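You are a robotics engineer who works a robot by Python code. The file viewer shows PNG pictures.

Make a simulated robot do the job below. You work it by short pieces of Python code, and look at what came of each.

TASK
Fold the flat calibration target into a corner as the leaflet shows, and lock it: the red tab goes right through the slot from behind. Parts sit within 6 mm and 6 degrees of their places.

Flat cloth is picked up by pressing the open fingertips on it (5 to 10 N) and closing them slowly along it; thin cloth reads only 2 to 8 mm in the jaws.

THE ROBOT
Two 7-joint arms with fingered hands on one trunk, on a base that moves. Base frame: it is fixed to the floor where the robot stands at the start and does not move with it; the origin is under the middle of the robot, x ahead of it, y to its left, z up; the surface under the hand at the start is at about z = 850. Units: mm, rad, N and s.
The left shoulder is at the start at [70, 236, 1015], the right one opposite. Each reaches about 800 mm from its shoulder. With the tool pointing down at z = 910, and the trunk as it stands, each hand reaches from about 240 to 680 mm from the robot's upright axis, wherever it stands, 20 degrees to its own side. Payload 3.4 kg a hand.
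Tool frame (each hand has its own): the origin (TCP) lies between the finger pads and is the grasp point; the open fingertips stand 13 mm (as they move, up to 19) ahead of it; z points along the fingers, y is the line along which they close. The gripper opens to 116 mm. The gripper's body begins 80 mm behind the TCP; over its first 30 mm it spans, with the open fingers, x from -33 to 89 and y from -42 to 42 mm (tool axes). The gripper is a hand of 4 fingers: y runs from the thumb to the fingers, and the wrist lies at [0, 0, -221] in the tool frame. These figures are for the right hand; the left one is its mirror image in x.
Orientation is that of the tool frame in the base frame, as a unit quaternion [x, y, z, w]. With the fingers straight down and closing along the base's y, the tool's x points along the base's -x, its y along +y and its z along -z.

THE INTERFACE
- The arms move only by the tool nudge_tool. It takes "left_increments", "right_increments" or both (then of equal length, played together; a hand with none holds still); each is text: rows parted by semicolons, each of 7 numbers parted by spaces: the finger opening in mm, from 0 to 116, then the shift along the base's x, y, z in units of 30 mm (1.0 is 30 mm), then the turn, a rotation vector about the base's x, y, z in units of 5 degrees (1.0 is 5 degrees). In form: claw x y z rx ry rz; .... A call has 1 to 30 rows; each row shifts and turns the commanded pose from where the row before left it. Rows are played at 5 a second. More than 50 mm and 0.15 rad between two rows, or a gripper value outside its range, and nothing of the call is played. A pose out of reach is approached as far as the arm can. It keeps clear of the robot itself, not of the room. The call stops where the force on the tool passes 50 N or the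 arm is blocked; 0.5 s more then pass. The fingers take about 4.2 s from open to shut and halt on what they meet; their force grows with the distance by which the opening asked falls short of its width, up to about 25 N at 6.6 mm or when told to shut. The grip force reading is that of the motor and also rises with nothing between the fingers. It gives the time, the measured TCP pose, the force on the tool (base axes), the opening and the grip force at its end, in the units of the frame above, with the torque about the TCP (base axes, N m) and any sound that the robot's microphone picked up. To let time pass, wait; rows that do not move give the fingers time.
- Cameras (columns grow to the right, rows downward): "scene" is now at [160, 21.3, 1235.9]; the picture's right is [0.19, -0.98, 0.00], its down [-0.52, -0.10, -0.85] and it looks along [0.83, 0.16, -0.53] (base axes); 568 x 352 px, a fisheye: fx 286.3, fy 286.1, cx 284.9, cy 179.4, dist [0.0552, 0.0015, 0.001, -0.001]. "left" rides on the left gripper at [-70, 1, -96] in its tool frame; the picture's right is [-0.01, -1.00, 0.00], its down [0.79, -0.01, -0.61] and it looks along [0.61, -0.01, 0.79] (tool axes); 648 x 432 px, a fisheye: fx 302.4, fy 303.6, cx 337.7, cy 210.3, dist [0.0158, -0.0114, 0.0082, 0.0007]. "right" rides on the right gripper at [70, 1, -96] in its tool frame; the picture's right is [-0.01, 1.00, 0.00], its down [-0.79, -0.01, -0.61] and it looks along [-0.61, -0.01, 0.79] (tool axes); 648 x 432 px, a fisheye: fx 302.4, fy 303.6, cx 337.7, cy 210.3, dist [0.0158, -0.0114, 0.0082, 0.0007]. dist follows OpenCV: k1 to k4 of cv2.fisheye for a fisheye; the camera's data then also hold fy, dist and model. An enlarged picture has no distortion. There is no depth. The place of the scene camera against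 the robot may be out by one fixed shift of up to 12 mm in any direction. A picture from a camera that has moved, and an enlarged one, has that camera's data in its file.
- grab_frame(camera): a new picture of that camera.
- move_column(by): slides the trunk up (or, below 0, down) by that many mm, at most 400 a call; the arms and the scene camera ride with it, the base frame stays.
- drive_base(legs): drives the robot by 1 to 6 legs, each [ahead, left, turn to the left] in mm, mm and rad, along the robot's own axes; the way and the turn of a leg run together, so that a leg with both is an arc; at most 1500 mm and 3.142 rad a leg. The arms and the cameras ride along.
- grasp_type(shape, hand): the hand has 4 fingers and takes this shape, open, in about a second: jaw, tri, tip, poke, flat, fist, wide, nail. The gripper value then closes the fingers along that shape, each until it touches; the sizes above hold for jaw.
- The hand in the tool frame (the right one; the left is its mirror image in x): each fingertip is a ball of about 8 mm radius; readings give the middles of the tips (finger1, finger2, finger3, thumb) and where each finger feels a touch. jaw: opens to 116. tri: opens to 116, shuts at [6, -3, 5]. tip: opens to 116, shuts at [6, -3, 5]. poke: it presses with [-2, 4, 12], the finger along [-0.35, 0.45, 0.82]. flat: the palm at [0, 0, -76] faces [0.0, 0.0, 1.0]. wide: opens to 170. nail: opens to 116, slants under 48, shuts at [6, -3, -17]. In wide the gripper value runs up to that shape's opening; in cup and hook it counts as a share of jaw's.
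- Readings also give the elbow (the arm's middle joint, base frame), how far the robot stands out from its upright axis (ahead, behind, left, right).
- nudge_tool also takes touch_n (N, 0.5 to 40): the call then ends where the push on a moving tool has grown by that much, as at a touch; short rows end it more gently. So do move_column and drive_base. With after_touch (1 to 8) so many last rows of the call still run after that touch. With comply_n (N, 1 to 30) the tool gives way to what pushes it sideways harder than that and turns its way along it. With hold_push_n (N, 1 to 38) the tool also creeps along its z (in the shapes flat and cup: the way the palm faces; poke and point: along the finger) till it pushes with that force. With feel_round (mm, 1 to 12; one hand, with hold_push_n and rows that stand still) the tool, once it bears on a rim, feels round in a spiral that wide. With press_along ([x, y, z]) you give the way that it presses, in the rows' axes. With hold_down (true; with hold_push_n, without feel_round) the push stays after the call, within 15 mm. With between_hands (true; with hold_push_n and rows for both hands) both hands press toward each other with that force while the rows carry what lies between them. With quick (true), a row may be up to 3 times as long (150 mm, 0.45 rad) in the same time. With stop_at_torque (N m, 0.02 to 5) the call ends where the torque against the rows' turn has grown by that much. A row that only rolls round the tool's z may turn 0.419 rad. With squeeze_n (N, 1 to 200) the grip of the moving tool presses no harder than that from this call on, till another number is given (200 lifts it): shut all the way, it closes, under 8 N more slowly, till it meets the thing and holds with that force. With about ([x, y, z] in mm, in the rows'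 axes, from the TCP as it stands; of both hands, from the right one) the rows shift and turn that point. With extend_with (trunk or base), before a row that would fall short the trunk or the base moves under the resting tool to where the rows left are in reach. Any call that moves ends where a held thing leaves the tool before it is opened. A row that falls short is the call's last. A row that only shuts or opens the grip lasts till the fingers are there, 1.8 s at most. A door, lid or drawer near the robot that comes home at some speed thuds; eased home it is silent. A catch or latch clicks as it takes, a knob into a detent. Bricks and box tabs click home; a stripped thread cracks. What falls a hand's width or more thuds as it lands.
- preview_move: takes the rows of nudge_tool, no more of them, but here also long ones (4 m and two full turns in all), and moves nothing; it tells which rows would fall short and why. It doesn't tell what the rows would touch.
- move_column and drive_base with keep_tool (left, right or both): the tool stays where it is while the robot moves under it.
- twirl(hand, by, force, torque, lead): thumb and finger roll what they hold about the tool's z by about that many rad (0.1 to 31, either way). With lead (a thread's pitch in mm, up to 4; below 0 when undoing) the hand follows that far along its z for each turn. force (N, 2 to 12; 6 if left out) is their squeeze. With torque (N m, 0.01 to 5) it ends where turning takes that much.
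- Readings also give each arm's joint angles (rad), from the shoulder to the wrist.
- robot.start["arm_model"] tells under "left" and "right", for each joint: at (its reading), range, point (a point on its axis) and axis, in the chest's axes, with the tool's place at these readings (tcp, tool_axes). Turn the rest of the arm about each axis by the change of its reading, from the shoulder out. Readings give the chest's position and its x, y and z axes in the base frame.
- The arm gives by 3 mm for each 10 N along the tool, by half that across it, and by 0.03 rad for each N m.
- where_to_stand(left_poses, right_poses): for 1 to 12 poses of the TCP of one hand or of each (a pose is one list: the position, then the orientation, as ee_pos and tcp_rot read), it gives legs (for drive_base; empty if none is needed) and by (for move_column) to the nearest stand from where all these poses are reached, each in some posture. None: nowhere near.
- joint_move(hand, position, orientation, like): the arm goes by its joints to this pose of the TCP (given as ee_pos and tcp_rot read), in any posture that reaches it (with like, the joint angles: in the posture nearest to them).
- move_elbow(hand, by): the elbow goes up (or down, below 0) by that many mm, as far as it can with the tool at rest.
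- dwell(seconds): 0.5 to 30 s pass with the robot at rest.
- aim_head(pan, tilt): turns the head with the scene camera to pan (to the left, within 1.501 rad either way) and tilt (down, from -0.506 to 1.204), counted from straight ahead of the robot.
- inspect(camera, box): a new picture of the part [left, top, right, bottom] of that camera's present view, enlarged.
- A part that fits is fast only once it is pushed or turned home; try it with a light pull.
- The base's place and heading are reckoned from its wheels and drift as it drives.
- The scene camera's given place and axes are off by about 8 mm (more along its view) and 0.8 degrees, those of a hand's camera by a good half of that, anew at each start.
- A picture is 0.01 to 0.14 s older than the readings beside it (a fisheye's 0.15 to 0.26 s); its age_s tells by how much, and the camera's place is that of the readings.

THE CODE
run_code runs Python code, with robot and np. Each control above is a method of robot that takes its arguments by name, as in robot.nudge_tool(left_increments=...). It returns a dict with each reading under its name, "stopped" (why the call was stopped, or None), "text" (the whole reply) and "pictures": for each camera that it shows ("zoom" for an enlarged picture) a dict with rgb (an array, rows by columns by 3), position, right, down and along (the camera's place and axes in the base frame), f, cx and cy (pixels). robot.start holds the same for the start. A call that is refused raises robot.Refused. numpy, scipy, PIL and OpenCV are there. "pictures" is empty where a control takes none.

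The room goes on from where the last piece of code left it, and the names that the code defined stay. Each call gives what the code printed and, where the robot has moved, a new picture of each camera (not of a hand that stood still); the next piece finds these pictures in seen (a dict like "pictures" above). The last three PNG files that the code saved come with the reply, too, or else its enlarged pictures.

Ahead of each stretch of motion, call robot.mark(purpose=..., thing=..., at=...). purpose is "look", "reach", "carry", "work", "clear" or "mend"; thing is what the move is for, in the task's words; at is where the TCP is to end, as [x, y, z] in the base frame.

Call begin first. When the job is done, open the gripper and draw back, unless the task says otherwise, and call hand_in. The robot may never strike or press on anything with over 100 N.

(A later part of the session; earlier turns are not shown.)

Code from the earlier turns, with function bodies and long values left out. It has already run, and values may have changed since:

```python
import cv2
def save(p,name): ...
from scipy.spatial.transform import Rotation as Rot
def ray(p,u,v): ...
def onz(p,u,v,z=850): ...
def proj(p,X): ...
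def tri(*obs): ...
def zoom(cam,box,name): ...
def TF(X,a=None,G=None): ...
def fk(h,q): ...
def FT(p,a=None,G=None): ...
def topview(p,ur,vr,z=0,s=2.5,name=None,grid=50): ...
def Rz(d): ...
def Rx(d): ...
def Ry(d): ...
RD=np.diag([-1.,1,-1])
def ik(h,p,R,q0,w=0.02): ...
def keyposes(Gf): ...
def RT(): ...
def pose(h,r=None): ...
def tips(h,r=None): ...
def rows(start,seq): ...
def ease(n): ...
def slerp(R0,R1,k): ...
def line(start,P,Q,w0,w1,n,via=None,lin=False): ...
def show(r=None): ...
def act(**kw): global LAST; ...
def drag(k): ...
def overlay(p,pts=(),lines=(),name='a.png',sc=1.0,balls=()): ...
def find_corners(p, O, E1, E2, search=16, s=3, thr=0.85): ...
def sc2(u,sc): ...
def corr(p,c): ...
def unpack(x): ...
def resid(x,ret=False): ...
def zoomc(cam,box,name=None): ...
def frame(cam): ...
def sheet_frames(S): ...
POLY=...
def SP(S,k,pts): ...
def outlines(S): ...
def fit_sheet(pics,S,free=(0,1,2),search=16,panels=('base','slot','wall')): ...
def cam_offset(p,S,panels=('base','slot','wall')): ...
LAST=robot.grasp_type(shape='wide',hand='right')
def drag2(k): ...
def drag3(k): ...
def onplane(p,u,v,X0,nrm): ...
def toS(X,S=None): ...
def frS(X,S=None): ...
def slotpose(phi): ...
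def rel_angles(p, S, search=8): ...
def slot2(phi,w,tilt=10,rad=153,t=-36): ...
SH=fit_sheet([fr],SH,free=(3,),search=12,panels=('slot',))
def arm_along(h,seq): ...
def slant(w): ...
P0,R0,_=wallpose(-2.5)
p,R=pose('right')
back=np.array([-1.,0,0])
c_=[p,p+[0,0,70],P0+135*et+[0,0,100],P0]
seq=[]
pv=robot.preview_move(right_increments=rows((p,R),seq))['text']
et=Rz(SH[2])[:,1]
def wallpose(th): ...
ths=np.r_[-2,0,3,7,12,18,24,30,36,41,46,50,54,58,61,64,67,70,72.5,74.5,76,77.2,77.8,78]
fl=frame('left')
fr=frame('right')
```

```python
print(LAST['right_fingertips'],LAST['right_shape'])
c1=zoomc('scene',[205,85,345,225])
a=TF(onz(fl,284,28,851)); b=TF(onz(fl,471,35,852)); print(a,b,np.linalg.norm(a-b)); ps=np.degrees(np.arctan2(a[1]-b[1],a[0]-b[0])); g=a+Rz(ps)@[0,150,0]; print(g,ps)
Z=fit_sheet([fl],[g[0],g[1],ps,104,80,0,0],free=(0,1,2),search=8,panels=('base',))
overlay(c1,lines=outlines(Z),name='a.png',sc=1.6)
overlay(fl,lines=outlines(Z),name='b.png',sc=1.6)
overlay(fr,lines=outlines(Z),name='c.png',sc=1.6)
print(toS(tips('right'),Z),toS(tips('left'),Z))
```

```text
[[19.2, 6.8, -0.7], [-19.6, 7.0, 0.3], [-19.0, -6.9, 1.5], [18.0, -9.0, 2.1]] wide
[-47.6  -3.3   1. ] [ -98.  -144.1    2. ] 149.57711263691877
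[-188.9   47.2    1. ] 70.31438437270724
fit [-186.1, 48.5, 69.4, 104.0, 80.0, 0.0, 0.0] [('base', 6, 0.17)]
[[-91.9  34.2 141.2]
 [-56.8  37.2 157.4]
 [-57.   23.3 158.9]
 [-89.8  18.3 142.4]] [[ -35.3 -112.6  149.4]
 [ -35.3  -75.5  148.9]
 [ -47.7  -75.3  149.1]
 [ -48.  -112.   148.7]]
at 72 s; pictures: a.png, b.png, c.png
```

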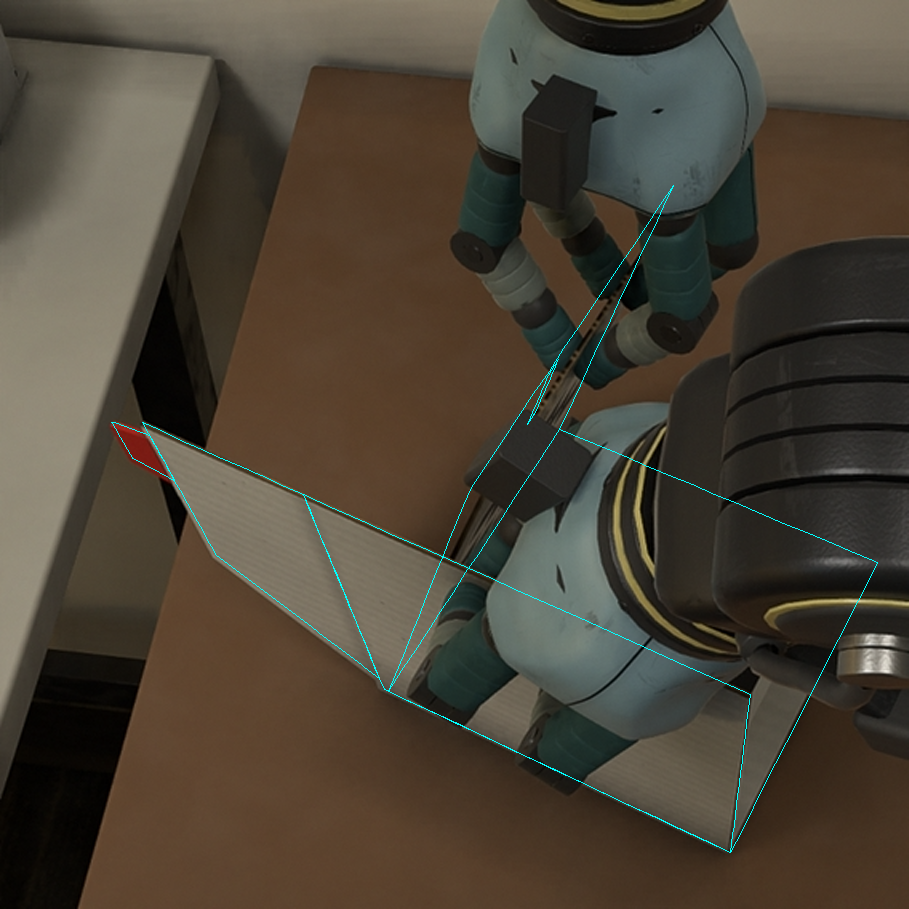

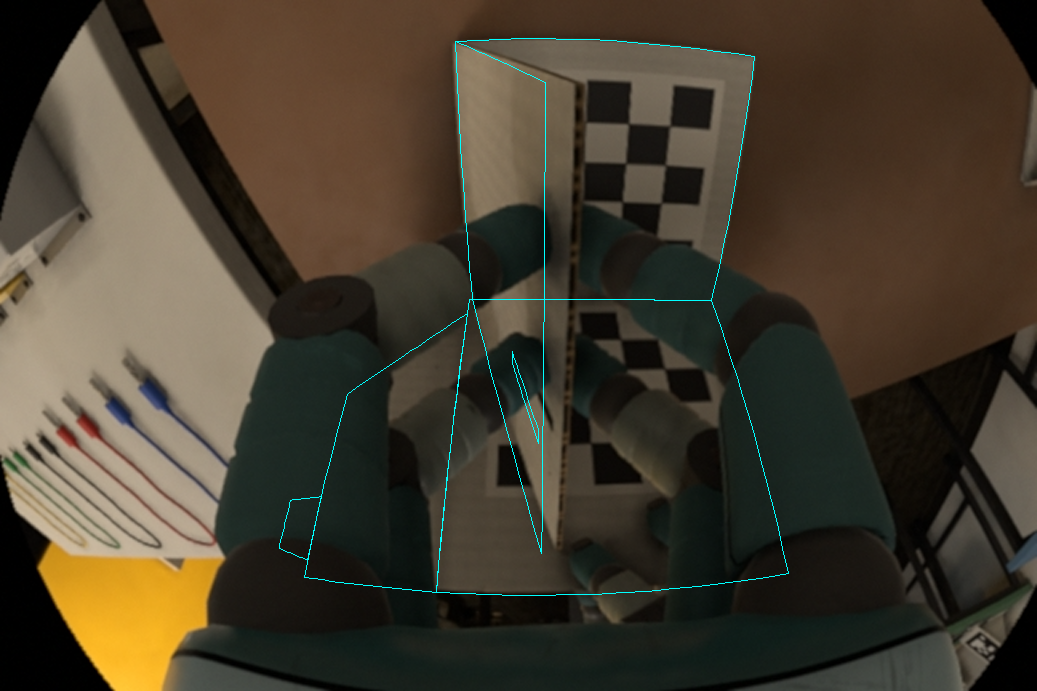

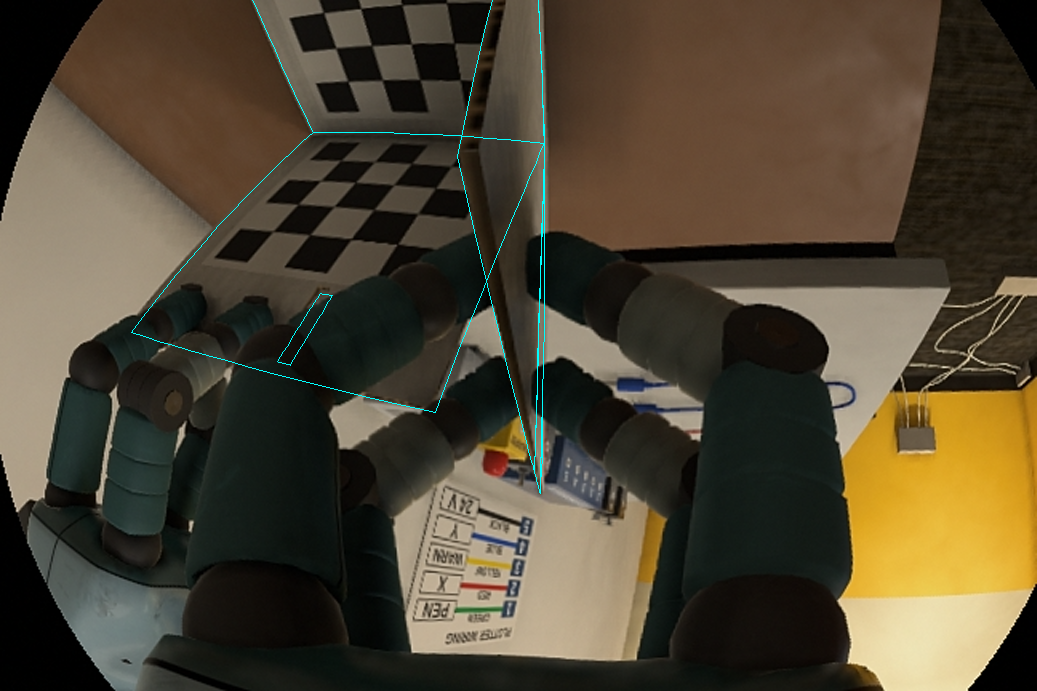

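```python
SH=Z.copy(); SH[3]=105.5; SH[4]=79.3; es=Rz(SH[2])[:,0]; et=Rz(SH[2])[:,1]
def about(p,R,c,axis,deg):
    Q=Rot.from_rotvec(np.radians(deg)*np.array(axis,float)).as_matrix(); return c+Q@(p-c),Q@R
p,R=pose('right'); pl_,Rl_=pose('left'); g=frS([0,0,1.2])
seqR=[];seqL=[]
for k in ease(10):
    P,Q=about(p,R,g,es,9.7*k); seqR.append((P-31*k*es,Q,0))
    seqL.append((pl_+[0,0,np.sqrt(153.6**2-(41.5-31*k)**2)-147.9],Rl_,0))
robot.mark(purpose="work",thing="flap wall of the calibration target",at=FT(seqR[-1][0]).tolist())
r=act(right_increments=rows((p,R),seqR+[seqR[-1]]*3),left_increments=rows((pl_,Rl_),seqL+[seqL[-1]]*3))
fl=frame('left'); fr=frame('right')
SH[:2]-=31*es[:2]; SH[3]=94; SH[4]=89
SH=fit_sheet([fl],SH,free=(0,1,2),search=8,panels=('base',))
print(toS(tips('right')),toS(tips('left')))
rel_angles(fl,SH); 
h1=zoomc('left',[290,250,420,380],'a.png')
c1=zoomc('scene',[215,100,335,220],'b.png')
```

```text
t 75.2 stopped: None
   left_mean force: [0.62, -0.17, 2.27]
   left_touch: [[-19.7, 1.2, 4.5], [18.2, 0.3, 5.2], [18.4, -2.9, 3.6], [-17.8, -2.2, 3.3]]
   right_mean force: [-0.03, 0.0, -2.03]
   right_touch: [[18.5, 1.4, 0.6], [-18.7, 0.5, 0.1], [-18.2, -1.6, 0.6], [19.0, -0.3, -0.1]]
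   left joints allow a turn about the tool's z of: [1.92, -4.189]
   right joints allow a turn about the tool's z of: [1.396, -4.887]
   robot x, y, heading: [192.8, -101.2, 0.442]
   chest position: [198.3, -100.1, 1295.2]
left p [-113.   -23.3  159.1] z [-0.004, 0.002, -1.0] y [0.36, 0.933, 0.0] F [-0.3  0.9  2.1] w 0.3 gf 15.1 q [1.74, 0.0, -2.15, 0.98, -1.08, 1.22, -1.13] elbow [-333.9  171.5  477.7]
    tips [[-93.1, -24.6, 155.4], [-127.9, -11.7, 155.0], [-132.4, -23.2, 155.3], [-98.2, -36.0, 154.6]]
right p [-226.5  -50.5  154.4] z [0.196, 0.411, -0.89] y [-0.932, 0.36, -0.039] F [ 0.2 -0.2 -1.2] w 13.1 gf 25.4 q [1.33, 0.67, -1.61, 1.98, -1.94, 1.01, 1.74] elbow [-369.3 -428.5  390. ]
    tips [[-238.0, -64.6, 145.7], [-226.6, -32.9, 163.4], [-216.5, -36.2, 162.2], [-226.3, -67.1, 145.6]]
fit [-200.0, 19.5, 70.5, 94.0, 89.0, 0.0, 0.0] [('base', 13, 0.13)]
[[-91.9   7.7 145.7]
 [-58.3   7.5 163.4]
 [-58.   -3.  162.2]
 [-90.4  -4.2 145.6]] [[  -5.8 -115.5  155.4]
 [  -5.3  -78.4  155. ]
 [ -17.7  -78.   155.3]
 [ -18.3 -114.4  154.6]]
cam offset [-0.6  0.1  0. ] [0.12, -0.01, -0.02] 13 0.13
base 13 shift [ 0.1 -0.1  1.1] rot [ 0.6 -0.2 -0.1] 0.14
at 75 s; pictures: scene, right, left, a.png, b.png
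```

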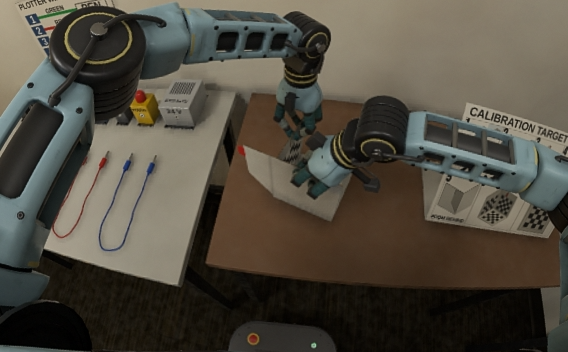

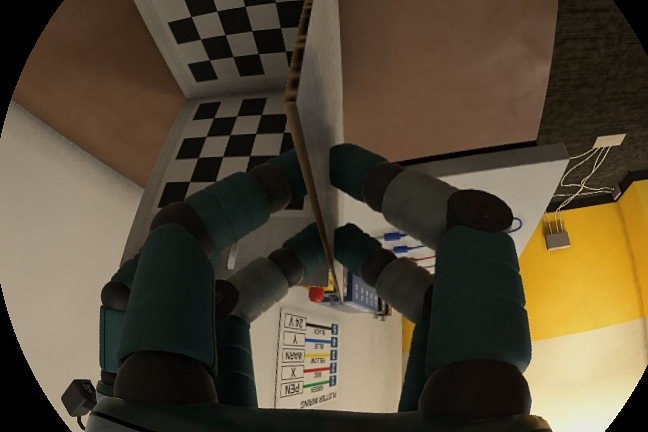

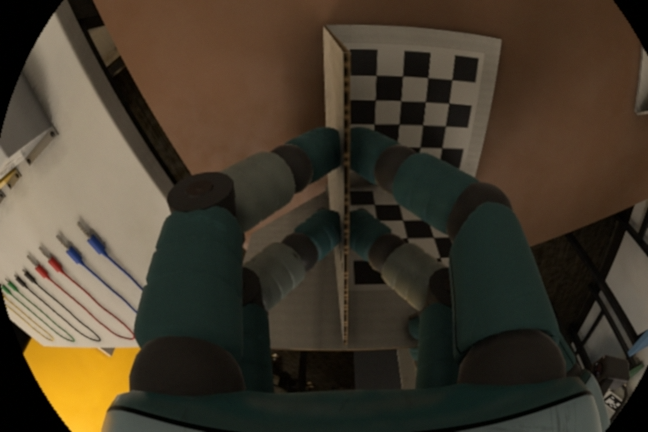

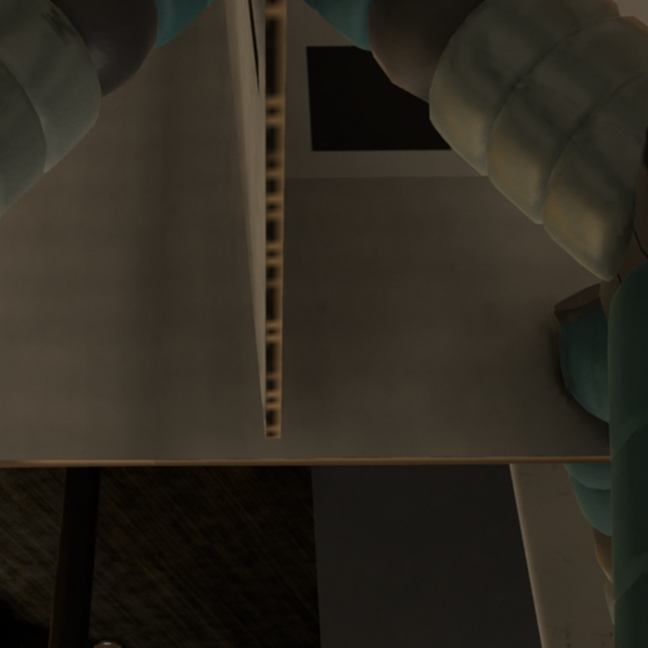

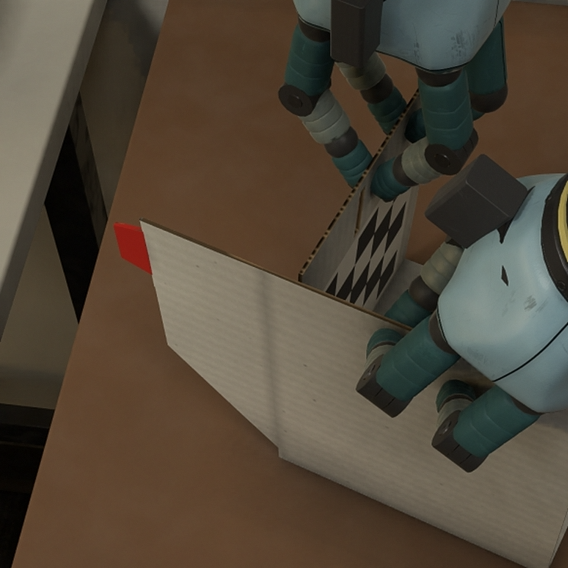

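```python
X,e=tri((h1,274,437),(c1,302,276)); print('slot corner',toS(TF(X)),e)
p,R=pose('right')
Rn=Rz(0.6)@Rot.from_rotvec(np.radians(-12)*R[:,0]).as_matrix()@R
print('z axis in sheet',Rn[:,2]@Rz(SH[2]))
seq=line((p,R),p-3.5*et+[0,0,-2],Rn,0,0,5); seq+=[seq[-1]]*3
robot.mark(purpose="work",thing="flap wall of the calibration target",at=FT(seq[-1][0]).tolist())
r=act(right_increments=rows((p,R),seq),hold_push_n=6,press_along=[0,0,-1],hold_down=True)
fl=frame('left'); fr=frame('right')
SH=fit_sheet([fl],SH,free=(0,1,2),search=8,panels=('base',))
print(toS(tips('right')),toS(tips('left')))
rel_angles(fl,SH); 
h1=zoomc('left',[290,250,420,380],'a.png')
c1=zoomc('scene',[230,125,310,205],'b.png')
```

```text
slot corner [-12.6  -2.9 171.6] [0.2, 0.2]
z axis in sheet [ 0.4  0.2 -0.9]
t 77.0 stopped: None
   left_mean force: [1.23, 0.75, 0.73]
   left_touch: [[-19.2, 1.0, 3.8], [18.7, 0.3, 5.0], [19.8, -1.2, 4.2], [-17.8, -1.0, 4.4]]
   right_mean force: [-1.29, -2.17, 4.62]
   right_still pressing with: 6
   right_touch: [[18.7, 2.6, -0.1], [-19.6, 2.7, -0.9], [-19.3, -0.1, 1.1], [18.7, 0.1, 0.6]]
   right joints allow a turn about the tool's z of: [1.571, -4.363]
   robot x, y, heading: [192.8, -101.2, 0.442]
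   chest position: [198.9, -100.5, 1294.2]
left p [-113.5  -23.6  158.9] z [-0.004, -0.0, -1.0] y [0.36, 0.933, -0.002] F [1.  0.4 1.3] w 0.3 gf 14.7 q [1.74, 0.0, -2.15, 0.97, -1.08, 1.21, -1.13] elbow [-333.9  171.5  477.7]
    tips [[-93.5, -24.8, 155.2], [-129.5, -10.6, 154.7], [-132.9, -23.5, 155.1], [-98.7, -36.2, 154.4]]
right p [-223.5  -51.6  152.1] z [-0.005, 0.477, -0.879] y [-0.954, 0.262, 0.148] F [-1.9 -2.   4.6] w 12.6 gf 25.1 q [1.3, 0.66, -1.55, 1.8, -1.59, 1.03, 1.4] elbow [-368.5 -425.3  378.3]
    tips [[-235.6, -65.6, 143.4], [-224.5, -34.0, 161.4], [-213.8, -36.7, 159.1], [-224.1, -67.9, 142.1]]
fit [-197.5, 20.3, 70.6, 94.0, 89.0, 0.0, 0.0] [('base', 14, 0.16)]
[[-93.7   7.5 143.4]
 [-60.2   7.5 161.4]
 [-59.2  -3.6 159.1]
 [-92.1  -4.2 142.1]] [[  -8.  -113.   155.2]
 [  -6.5  -74.4  154.7]
 [ -19.8  -75.5  155.1]
 [ -20.5 -112.   154.4]]
cam offset [0.4 1.  0.4] [0.03, 0.17, 0.09] 14 0.14
base 14 shift [ 0.2 -0.3  1.7] rot [ 0.2 -0.7 -0.1] 0.13
wall 5 shift [-0.2 -0.1  1.2] rot [1.3 0.7 1.1] 0.16
at 77 s; pictures: scene, right, a.png, b.png
```

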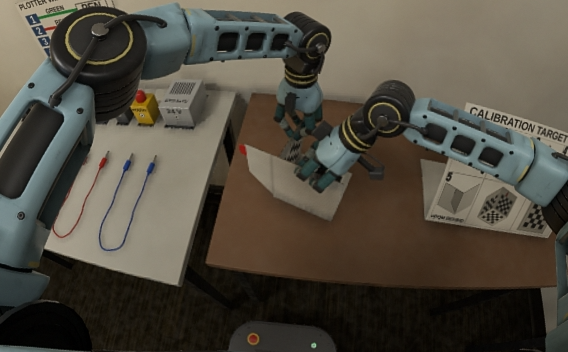

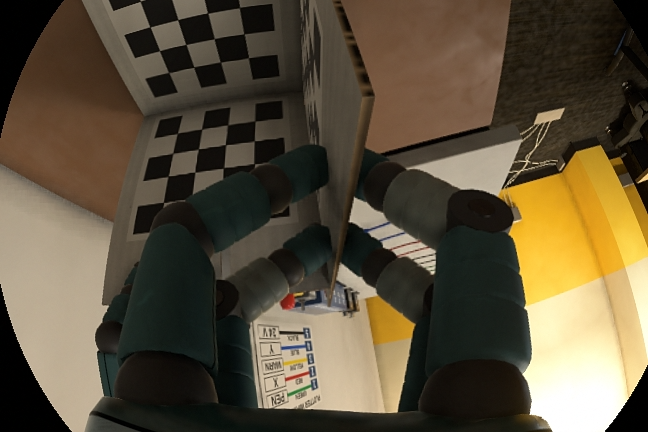

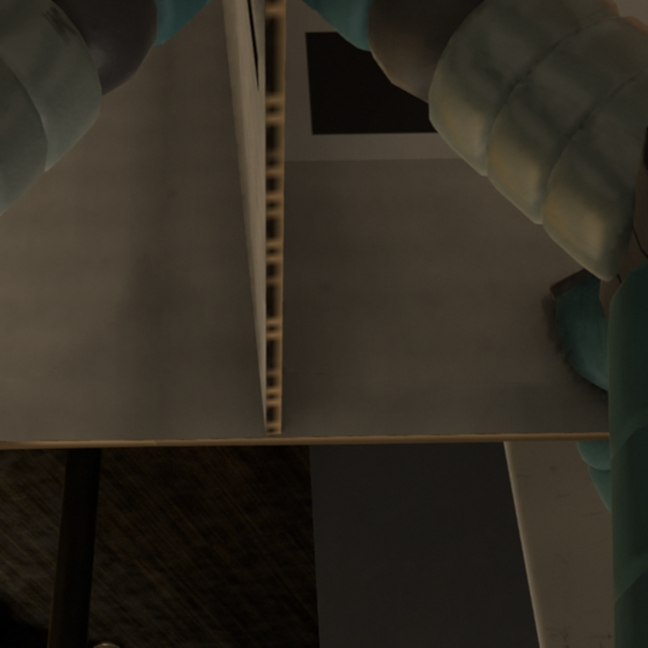

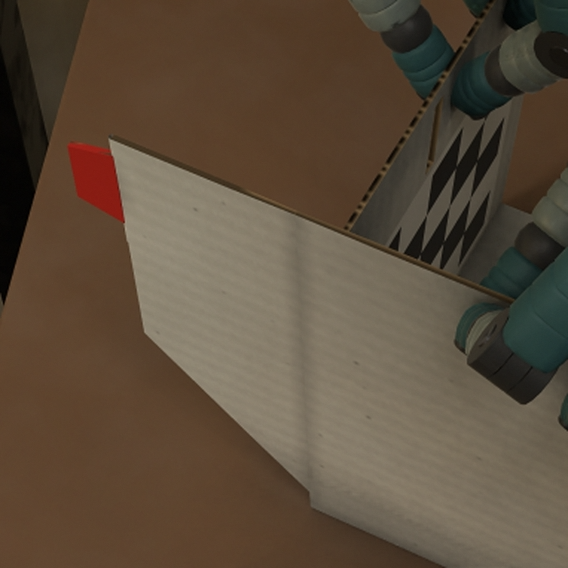

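```python
p,R=pose('left')
robot.mark(purpose="clear",thing="slot wall of the calibration target",at=FT(p+2*es).tolist())
seq=[(p+2*es*k,R,30) for k in (0,0,0.2,0.5,0.8,1,1,1)]
r=act(left_increments=rows((p,R),seq))
fl=frame('left'); fr=frame('right')
SH[3]=92
Z=fit_sheet([fr],SH,free=(0,1,2,3),search=12,panels=('base','slot'))
SH=fit_sheet([fl],SH,free=(0,1,2),search=8,panels=('base',))
print(toS(tips('right')),toS(tips('left')))
h1=zoomc('left',[270,250,400,380],'a.png')
c1=zoomc('scene',[230,125,310,205],'b.png')
```

```text
t 80.1 stopped: None
   left_mean force: [-0.13, 0.08, 0.19]
   right_mean force: [0.04, -0.94, 5.13]
   right_still pressing with: 6
   right_touch: [[18.1, 1.9, 0.1], [-19.3, 1.5, -0.5], [-19.2, -0.2, 1.0], [17.5, -1.5, 1.6]]
   left joints allow a turn about the tool's z of: [1.92, -4.189]
   robot x, y, heading: [192.8, -101.2, 0.442]
   chest position: [199.1, -100.2, 1294.2]
left p [-112.7  -21.2  159.4] z [-0.004, -0.0, -1.0] y [0.364, 0.931, -0.002] F [0.1 0.2 0.7] w 31.0 gf 0.0 q [1.74, 0.0, -2.15, 0.98, -1.08, 1.21, -1.13] elbow [-334.6  168.7  475.5]
    tips [[-86.2, -5.8, 154.5], [-122.3, 7.8, 154.8], [-139.2, -35.5, 155.5], [-103.1, -49.4, 155.6]]
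right p [-223.2  -52.   152.4] z [-0.003, 0.477, -0.879] y [-0.955, 0.26, 0.145] F [ 0.2 -1.2  5.3] w 12.5 gf 25.4 q [1.3, 0.66, -1.55, 1.8, -1.59, 1.03, 1.4] elbow [-366.5 -424.5  380.9]
    tips [[-235.2, -66.0, 143.7], [-224.2, -34.3, 161.1], [-212.5, -37.5, 160.1], [-222.8, -68.2, 143.8]]
fit [-199.7, 22.2, 71.3, 88.8, 89.0, 0.0, 0.0] [('base', 12, 0.12), ('slot', 10, 0.15)]
fit [-197.6, 19.9, 71.4, 92.0, 89.0, 0.0, 0.0] [('base', 13, 0.16)]
[[-93.4   8.3 143.7]
 [-59.8   7.9 161.1]
 [-59.2  -4.1 160.1]
 [-91.5  -4.2 143.8]] [[  11.2 -113.7  154.5]
 [  12.6  -75.2  154.8]
 [ -33.9  -73.   155.5]
 [ -35.6 -111.6  155.6]]
at 80 s; pictures: scene, left, a.png, b.png
```

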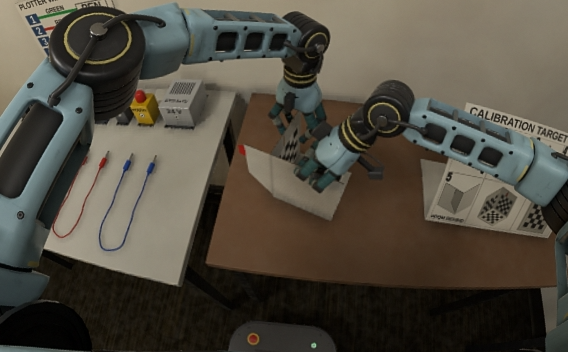

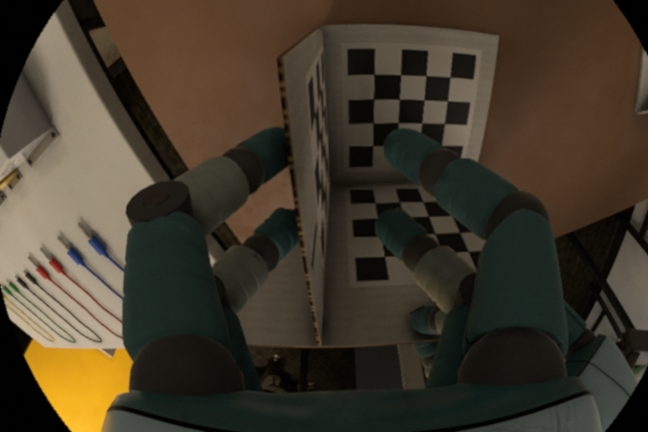

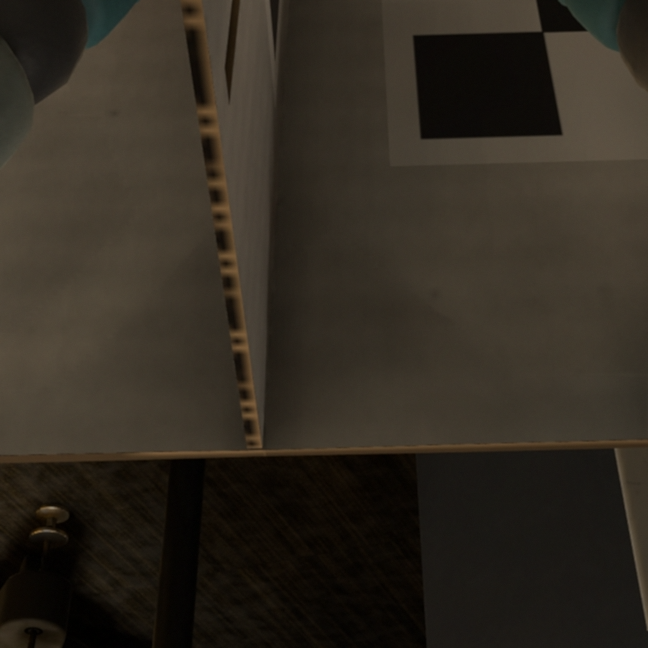

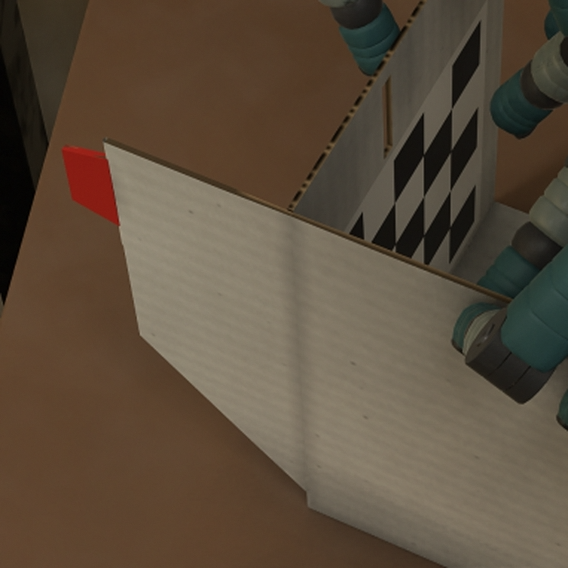

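```python
c2=zoomc('scene',[262,78,332,148],'a.png')
def finger_pts(w):
    out=[]
    for x,sg_ in ((-19,1),(19,1),(19,-1),(-19,-1)):
        tip=np.array([x,sg_*(w/2+7.7),4.7]); a=np.radians(np.interp(w,[0,31,85,116],[38,29,9.5,-8]))
        kn=tip+46*np.array([0,sg_*np.sin(a),-np.cos(a)]); b=np.array([x,sg_*27,-78])
        out.append([tip,kn,b])
    return np.array(out)
p,R=pose('left'); FP=p+finger_pts(31)@R.T
overlay(c2,balls=FP.reshape(-1,3),lines=FP,name='a.png',sc=1.5)
overlay(fl,balls=FP[:,:2].reshape(-1,3),name='b.png',sc=1.5)
SH[3]=89; SH[4]=90
c3=zoomc('scene',[232,135,292,195])
overlay(c3,lines=outlines(SH),name='c.png',sc=1.5)
```

```text
at 80 s; pictures: a.png, b.png, c.png
```

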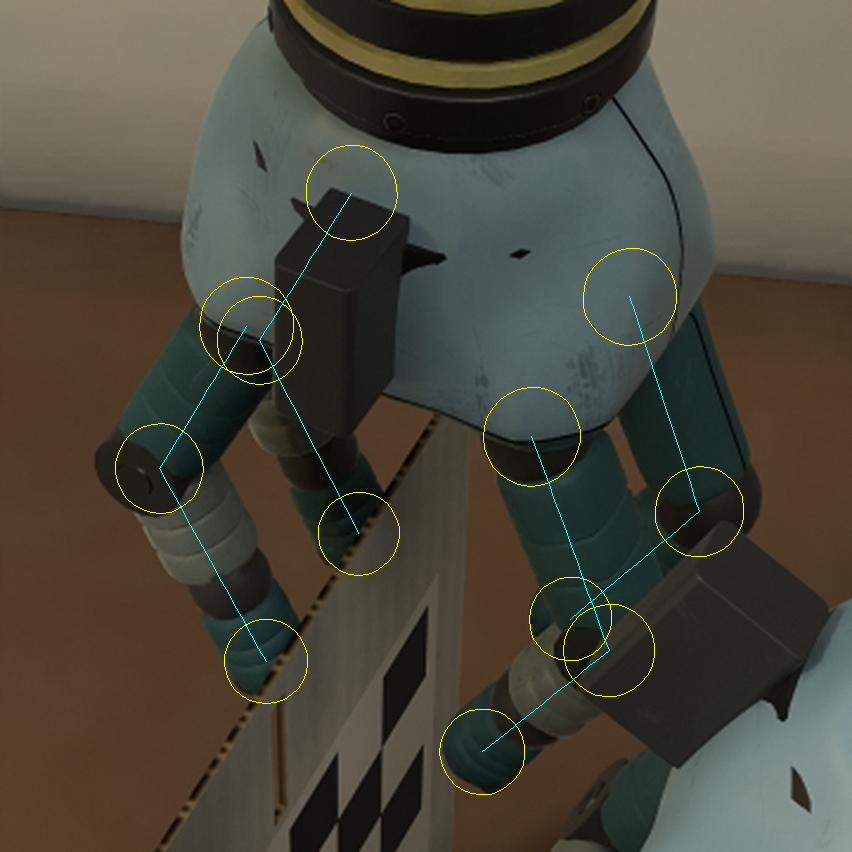

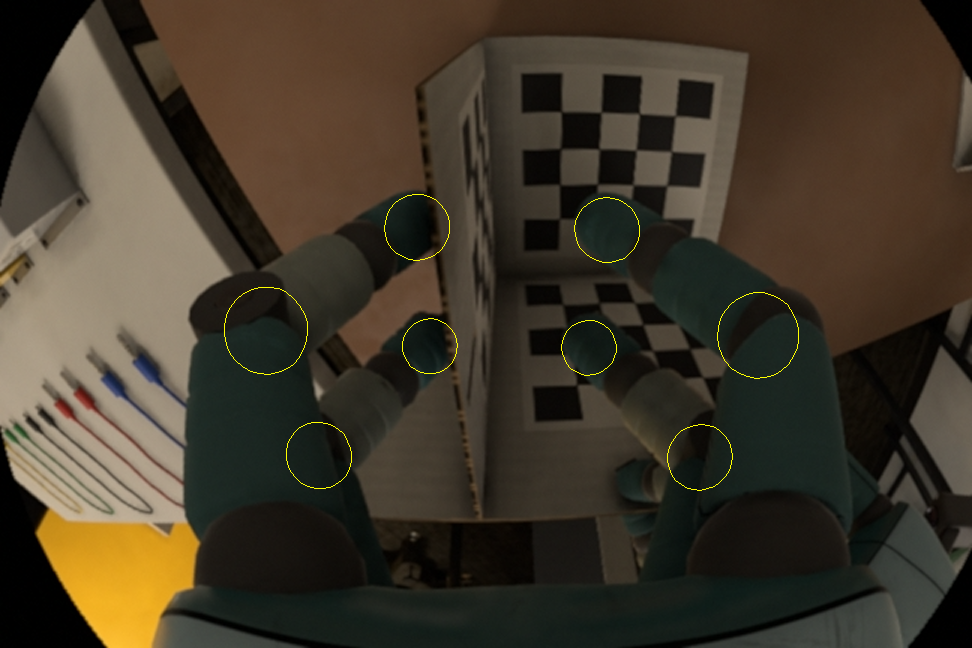

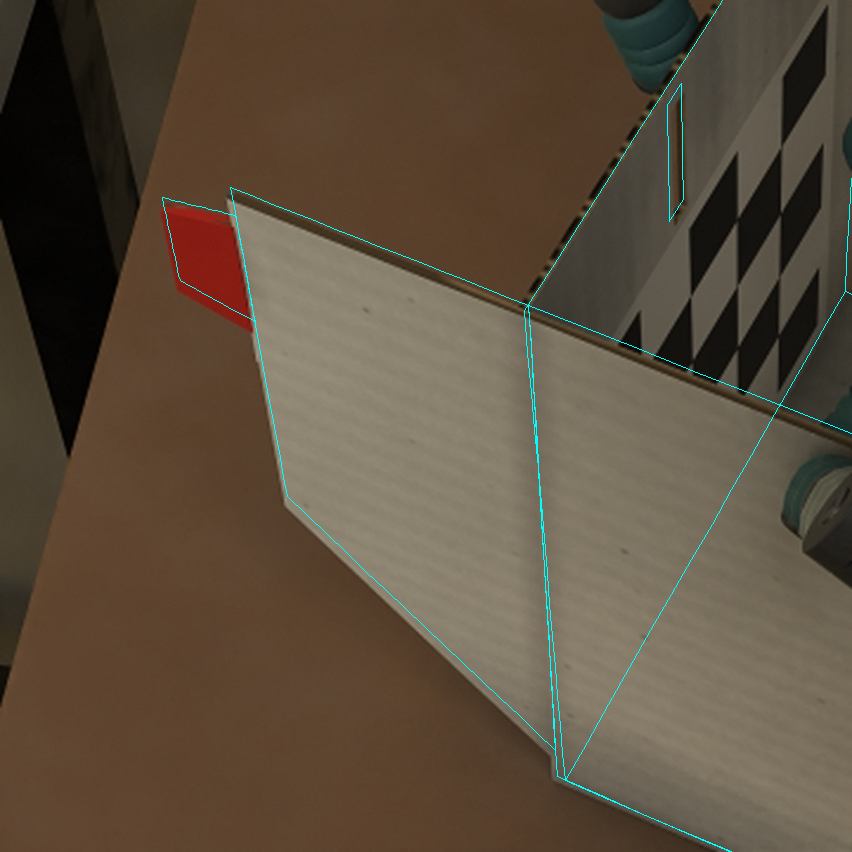

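```python
from scipy.interpolate import PchipInterpolator
def sheet_frames(S):
    u,v,psi,a,b,c,d=S[:7]
    R0=Rz(psi); t0=np.array([u,v,1.2])
    def child(R,t,Rl,o): o=np.array(o,float); return R@Rl, t+R@(o-Rl@o)
    F={'base':(R0,t0)}
    F['slot']=child(R0,t0,Ry(-a),[0,0,0]); F['wall']=child(R0,t0,Rx(b),[0,1,0])
    F['flap']=child(*F['wall'],Ry(-c),[2,0,0]); F['tab']=child(*F['flap'],Ry(-d),[62.5,0,0])
    return F
POLY.update({'wall':[[-150,0],[-150,171],[2,171],[2,0]],'flap':[[2,11],[2,171],[62.5,171],[62.5,71]],'tab':[[62.5,131],[62.5,163],[78.5,159.5],[78.5,134.5]]})
def outlines(S):
    return [SP(S,k,v+[v[0]]) for k,v in POLY.items()]+[SP(S,'slot',[[130,-57],[163.5,-57],[163.5,-63],[130,-63],[130,-57]])]
def finger_pts(w):
    out=[]
    for x,sg_ in ((-19,1),(19,1),(19,-1),(-19,-1)):
        tip=np.array([x,sg_*(w/2+7.7),4.7]); a=np.radians(np.interp(w,[0,31,85,116],[38,31,9.5,-8]))
        kn=tip+45*np.array([0,sg_*np.sin(a),-np.cos(a)]); b=np.array([x,sg_*27,-78])
        out.append([tip,kn,b])
    return np.array(out)
def spheres(P,R,w,body=False,mir=1):
    F=finger_pts(w); k=np.linspace(0,1,16)[:,None]; out=[]
    for f in F:
        c=np.vstack([f[0]+(f[1]-f[0])*k,f[1]+(f[2]-f[1])*k]); out.append((P+c@R.T,np.r_[np.linspace(8,10,16),np.full(16,12)]))
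    if body:
        c=np.array([[0,0,-105],[0,0,-140],[0,0,-180],[0,0,-220],[48*mir,0,-108],[48*mir,0,-130],[-78*mir,0,-105],[20,24,-92],[-20,24,-92],[20,-24,-92],[-20,-24,-92]]); out.append((P+c@R.T,np.array([42,38,40,42,15,15,18,20,20,20,20])))
    return out
def dpanel(S,k,C):
    R,t=sheet_frames(S)[k]; L=(C-t)@R; pl=np.array(POLY[k],'float32')
    d2=np.array([max(0,-cv2.pointPolygonTest(pl,(float(a),float(b)),True)) for a,b in L[:,:2]])
    return np.hypot(d2,np.maximum(np.abs(L[:,2])-1,0))
def clear(S,k,sp): return np.array([float((dpanel(S,k,c)-r).min()) for c,r in sp])
def lpose(anchor,X,gam,tx,ty,w):
    Rs=Rz(gam-90)@Rx(-tx)@Ry(ty)@RD
    return frS(np.array(X,float)-Rs@finger_pts(w)[anchor,0]),Rz(SH[2])@Rs,w
def lean(S,sp,a0):
    Z=S.copy(); a=a0; Z[3]=a
    while clear(Z,'slot',sp).min()<0 and a<a0+12: a+=0.25; Z[3]=a
    while a>49:
        Z[3]=a-0.25
        if clear(Z,'slot',sp).min()<0: break
        a-=0.25
    return a
def check(seq,S,a0=89,Ss=None):
    rs=spheres(*pose('right'),0,True,-1); rc=np.vstack([c for c,r in rs]); rr=np.concatenate([r for c,r in rs]); a=a0
    for i,(P,R,w) in enumerate(seq):
        if Ss is not None: S=Ss[i]
        sp=spheres(P,R,w); a=lean(S,sp,a); Z=S.copy(); Z[3]=a
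        ls=spheres(P,R,w,True); lc=np.vstack([c for c,r in ls]); lr=np.concatenate([r for c,r in ls])
        dr=(np.linalg.norm(lc[:,None]-rc[None],axis=2)-lr[:,None]-rr[None]).min()
        print(i,'O',toS(sp[1][0][0]).round(0),'I',toS(sp[2][0][0]).round(0),'a',a,'slot',clear(Z,'slot',sp).round(0),'flap',clear(Z,'flap',sp).round(0),'tab',clear(Z,'tab',sp).round(0),'R',round(dr))
def spline(keys,n):
    keys=np.array(keys,float); f=PchipInterpolator(keys[:,0],keys[:,1:]); return f(np.linspace(keys[0,0],keys[-1,0],n+1)[1:])
es=Rz(SH[2])[:,0]; et=Rz(SH[2])[:,1]
def transition():
    o=toS(tips('left')[1]); R=pose('left')[1]; g0=np.degrees(np.arctan2(R[1,1],R[0,1]))-SH[2]
    keys=[[0,*o,g0,0,0,31],[5,18,-68,156,14,27,0,48],[9,24,-55,157,45,31,0,48],[15,33,-36,156,92,26,0,40],[19,42,-26,153,98,2,0,18],[24,72,-20,152,62,0,4,14],[27,92,-8,151,48,0,7,14],[29,89,10,151,52,0,8,14],[32,73,13,151,54,0,8,14]]
    return [lpose(1,k[:3],*k[3:]) for k in spline(keys,32)]
seqT=transition(); check(seqT,SH)
print([round(float(np.linalg.norm(Rot.from_matrix(b[1]@a[1].T).as_rotvec())),3) for a,b in zip(seqT[:-1],seqT[1:])])
print(robot.preview_move(left_increments=rows(pose('left'),seqT[1::2]))['text'])
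arm_along('left',seqT[::3])
```

```text
0 O [ 13. -74. 155.] I [-38. -73. 162.] a 88.75 slot [ 0.  1. 32. 33.] flap [103.  66.  75. 110.] tab [107.  71. 116. 142.] R 19
1 O [ 14. -73. 155.] I [-40. -75. 169.] a 88.0 slot [ 1.  0. 37. 36.] flap [100.  63.  78. 112.] tab [103.  67. 119. 144.] R 25
2 O [ 16. -72. 156.] I [-41. -77. 176.] a 87.75 slot [ 4.  1. 38. 35.] flap [ 96.  59.  80. 113.] tab [ 98.  62. 121. 144.] R 28
3 O [ 17. -70. 156.] I [-39. -79. 182.] a 87.25 slot [ 6.  0. 40. 34.] flap [ 91.  54.  82. 114.] tab [ 92.  57. 122. 143.] R 31
4 O [ 18. -68. 156.] I [-37. -82. 185.] a 86.75 slot [ 9.  0. 39. 31.] flap [ 85.  49.  83. 115.] tab [ 87.  52. 119. 139.] R 35
5 O [ 19. -65. 156.] I [-33. -85. 187.] a 86.25 slot [13.  0. 38. 26.] flap [ 78.  43.  85. 115.] tab [ 79.  46. 117. 135.] R 40
6 O [ 21. -62. 157.] I [-28. -88. 188.] a 85.75 slot [18.  0. 35. 20.] flap [ 68.  35.  86. 115.] tab [ 69.  38. 114. 129.] R 46
7 O [ 22. -58. 157.] I [-21. -91. 189.] a 85.25 slot [23.  0. 31. 14.] flap [ 57.  26.  88. 115.] tab [ 58.  31. 111. 124.] R 53
8 O [ 24. -55. 157.] I [-14. -93. 190.] a 84.75 slot [27.  1. 27. 11.] flap [ 47.  19.  89. 111.] tab [ 48.  25. 109. 118.] R 59
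9 O [ 25. -52. 157.] I [ -7. -95. 189.] a 84.0 slot [30.  0. 22. 12.] flap [ 37.  13.  89. 106.] tab [ 38.  21. 107. 113.] R 66
10 O [ 27. -48. 157.] I [  2. -96. 188.] a 83.5 slot [34.  0. 16. 16.] flap [ 26.   7.  90. 101.] tab [ 28.  19. 105. 108.] R 67
11 O [ 28. -45. 157.] I [ 12. -96. 187.] a 83.0 slot [36.  0. 10. 24.] flap [16.  3. 89. 96.] tab [ 19.  20. 102. 102.] R 62
12 O [ 30. -42. 157.] I [ 22. -94. 185.] a 82.5 slot [37.  0.  7. 31.] flap [ 7.  1. 87. 91.] tab [12. 22. 96. 94.] R 58
13 O [ 31. -39. 156.] I [ 29. -90. 183.] a 82.75 slot [38.  0.  7. 39.] flap [ 3. -0. 83. 84.] tab [ 9. 24. 90. 86.] R 56
14 O [ 33. -36. 156.] I [ 35. -86. 180.] a 82.5 slot [36.  0.  8. 43.] flap [ 2. -0. 78. 78.] tab [ 7. 24. 84. 79.] R 55
15 O [ 35. -33. 155.] I [ 38. -80. 174.] a 82.25 slot [37.  1.  7. 45.] flap [ 1. -1. 73. 71.] tab [ 5. 24. 77. 71.] R 57
16 O [ 37. -30. 155.] I [ 41. -73. 165.] a 81.5 slot [36.  0.  7. 45.] flap [ 3.  0. 65. 63.] tab [ 5. 23. 68. 61.] R 60
17 O [ 39. -28. 154.] I [ 44. -65. 157.] a 80.75 slot [37.  0.  8. 46.] flap [ 4.  1. 57. 55.] tab [ 5. 21. 59. 52.] R 66
18 O [ 42. -26. 153.] I [ 47. -59. 154.] a 79.75 slot [37.  0.  8. 45.] flap [ 7.  1. 51. 50.] tab [ 4. 18. 53. 46.] R 71
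19 O [ 46. -25. 153.] I [ 49. -57. 153.] a 78.0 slot [38.  0.  5. 43.] flap [12.  0. 49. 50.] tab [ 5. 13. 50. 46.] R 74
20 O [ 52. -24. 153.] I [ 51. -55. 153.] a 76.25 slot [40.  2.  1. 38.] flap [20. -1. 47. 54.] tab [11.  7. 48. 49.] R 79
21 O [ 58. -23. 152.] I [ 53. -52. 153.] a 76.0 slot [47. 10.  0. 37.] flap [31. -1. 44. 58.] tab [20.  4. 45. 53.] R 84
22 O [ 65. -22. 152.] I [ 55. -49. 152.] a 75.75 slot [52. 17.  0. 34.] flap [40.  3. 41. 61.] tab [28.  4. 42. 56.] R 91
23 O [ 72. -20. 152.] I [ 58. -46. 152.] a 75.0 slot [55. 22.  1. 30.] flap [48. 10. 38. 62.] tab [35.  4. 38. 57.] R 99
24 O [ 80. -17. 152.] I [ 64. -42. 152.] a 73.25 slot [55. 24.  0. 27.] flap [54. 16. 34. 63.] tab [41.  5. 34. 57.] R 102
25 O [ 88. -13. 151.] I [ 69. -36. 151.] a 71.0 slot [55. 26.  0. 25.] flap [58. 21. 29. 62.] tab [46.  8. 28. 55.] R 105
26 O [ 92.  -8. 151.] I [ 72. -30. 151.] a 70.0 slot [55. 26.  0. 23.] flap [58. 23. 23. 59.] tab [45.  8. 22. 51.] R 106
27 O [ 91.   2. 151.] I [ 72. -20. 151.] a 70.0 slot [54. 25.  0. 24.] flap [54. 21. 15. 51.] tab [39.  5. 12. 42.] R 105
28 O [ 89.  10. 151.] I [ 71. -13. 151.] a 70.25 slot [54. 26.  0. 25.] flap [50. 20.  8. 45.] tab [34.  5.  5. 35.] R 104
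29 O [ 86.  12. 151.] I [ 68. -12. 151.] a 71.5 slot [55. 27.  0. 26.] flap [46. 17.  5. 41.] tab [31.  4.  4. 32.] R 101
30 O [ 80.  13. 151.] I [ 63. -11. 151.] a 73.5 slot [56. 28.  0. 25.] flap [41. 13.  3. 37.] tab [25.  3.  3. 28.] R 96
31 O [ 73.  13. 151.] I [ 56. -11. 151.] a 76.25 slot [57. 29.  1. 26.] flap [34.  7.  3. 33.] tab [19.  3.  5. 26.] R 90
[0.128, 0.118, 0.106, 0.093, 0.109, 0.14, 0.152, 0.146, 0.149, 0.166, 0.166, 0.151, 0.12, 0.075, 0.088, 0.142, 0.137, 0.069, 0.052, 0.126, 0.164, 0.165, 0.129, 0.108, 0.098, 0.044, 0.033, 0.04, 0.017, 0.013, 0.005]
every row is in reach
left fingertips at the last pose, as now bent (base frame): [[587.0, 266.0, 994.0], [569.0, 233.0, 999.0], [609.0, 210.0, 1000.0], [628.0, 243.0, 995.0]]
[-11.9 -92.9 163.1] [1.71, 0.08, -2.09, 0.98, -1.02, 1.19, -1.19] 0.0 0.0 elbow [118.3 180.7 469.1] wrist [ 17.4 -93.6 382.6]
[ -6.3 -93.  172.9] [1.66, 0.29, -1.99, 1.07, -0.89, 1.08, -1.18] 0.0 0.0 elbow [168.4 203.  456.7] wrist [ 84.  -78.2 374.5]
[  7.6 -90.7 176.5] [1.72, 0.45, -2.06, 1.33, -0.91, 0.82, -0.86] 0.0 0.0 elbow [205.  230.2 470.5] wrist [104.9 -39.1 368.5]
[ 26.1 -82.9 177.2] [2.0, 0.42, -2.41, 1.61, -0.98, 0.43, -0.22] 0.0 0.0 elbow [199.2 242.3 531.7] wrist [ 93.7   8.3 367.2]
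[ 44.8 -68.4 174.9] [2.14, 0.31, -2.54, 1.77, -1.56, 0.41, 0.91] 0.1 0.0 elbow [173.  240.  566.7] wrist [ 61.4  36.3 369.2]
[ 55.4 -53.7 169.2] [2.14, 0.27, -2.52, 1.73, -1.41, 0.58, 1.02] 0.0 0.0 elbow [163.3 234.1 568.1] wrist [ 49.4  27.3 375.1]
[ 63.1 -39.7 158.3] [1.94, 0.28, -2.34, 1.41, -1.06, 1.0, 0.65] 0.0 0.0 elbow [167.2 215.5 523.3] wrist [ 62.1 -32.  379.5]
[ 74.2 -41.2 156.5] [1.88, 0.32, -2.28, 1.34, -1.06, 1.07, 0.23] 0.0 0.0 elbow [177.5 217.2 507.9] wrist [ 82.  -41.4 377.8]
[ 87.8 -40.3 154.6] [1.82, 0.35, -2.22, 1.25, -1.05, 1.16, -0.25] 0.0 0.0 elbow [185.2 218.5 491.8] wrist [103.9 -51.2 375.2]
[ 96.4 -21.8 153.1] [1.81, 0.42, -2.21, 1.3, -1.04, 1.18, -0.38] 0.0 0.0 elbow [198.9 228.6 490.6] wrist [119.  -41.  372.5]
[ 87.  -10.7 153. ] [1.84, 0.44, -2.22, 1.38, -1.05, 1.15, -0.27] 0.0 0.0 elbow [203.7 233.9 496.4] wrist [112.  -29.  372.2]
at 80 s; pictures: scene
```

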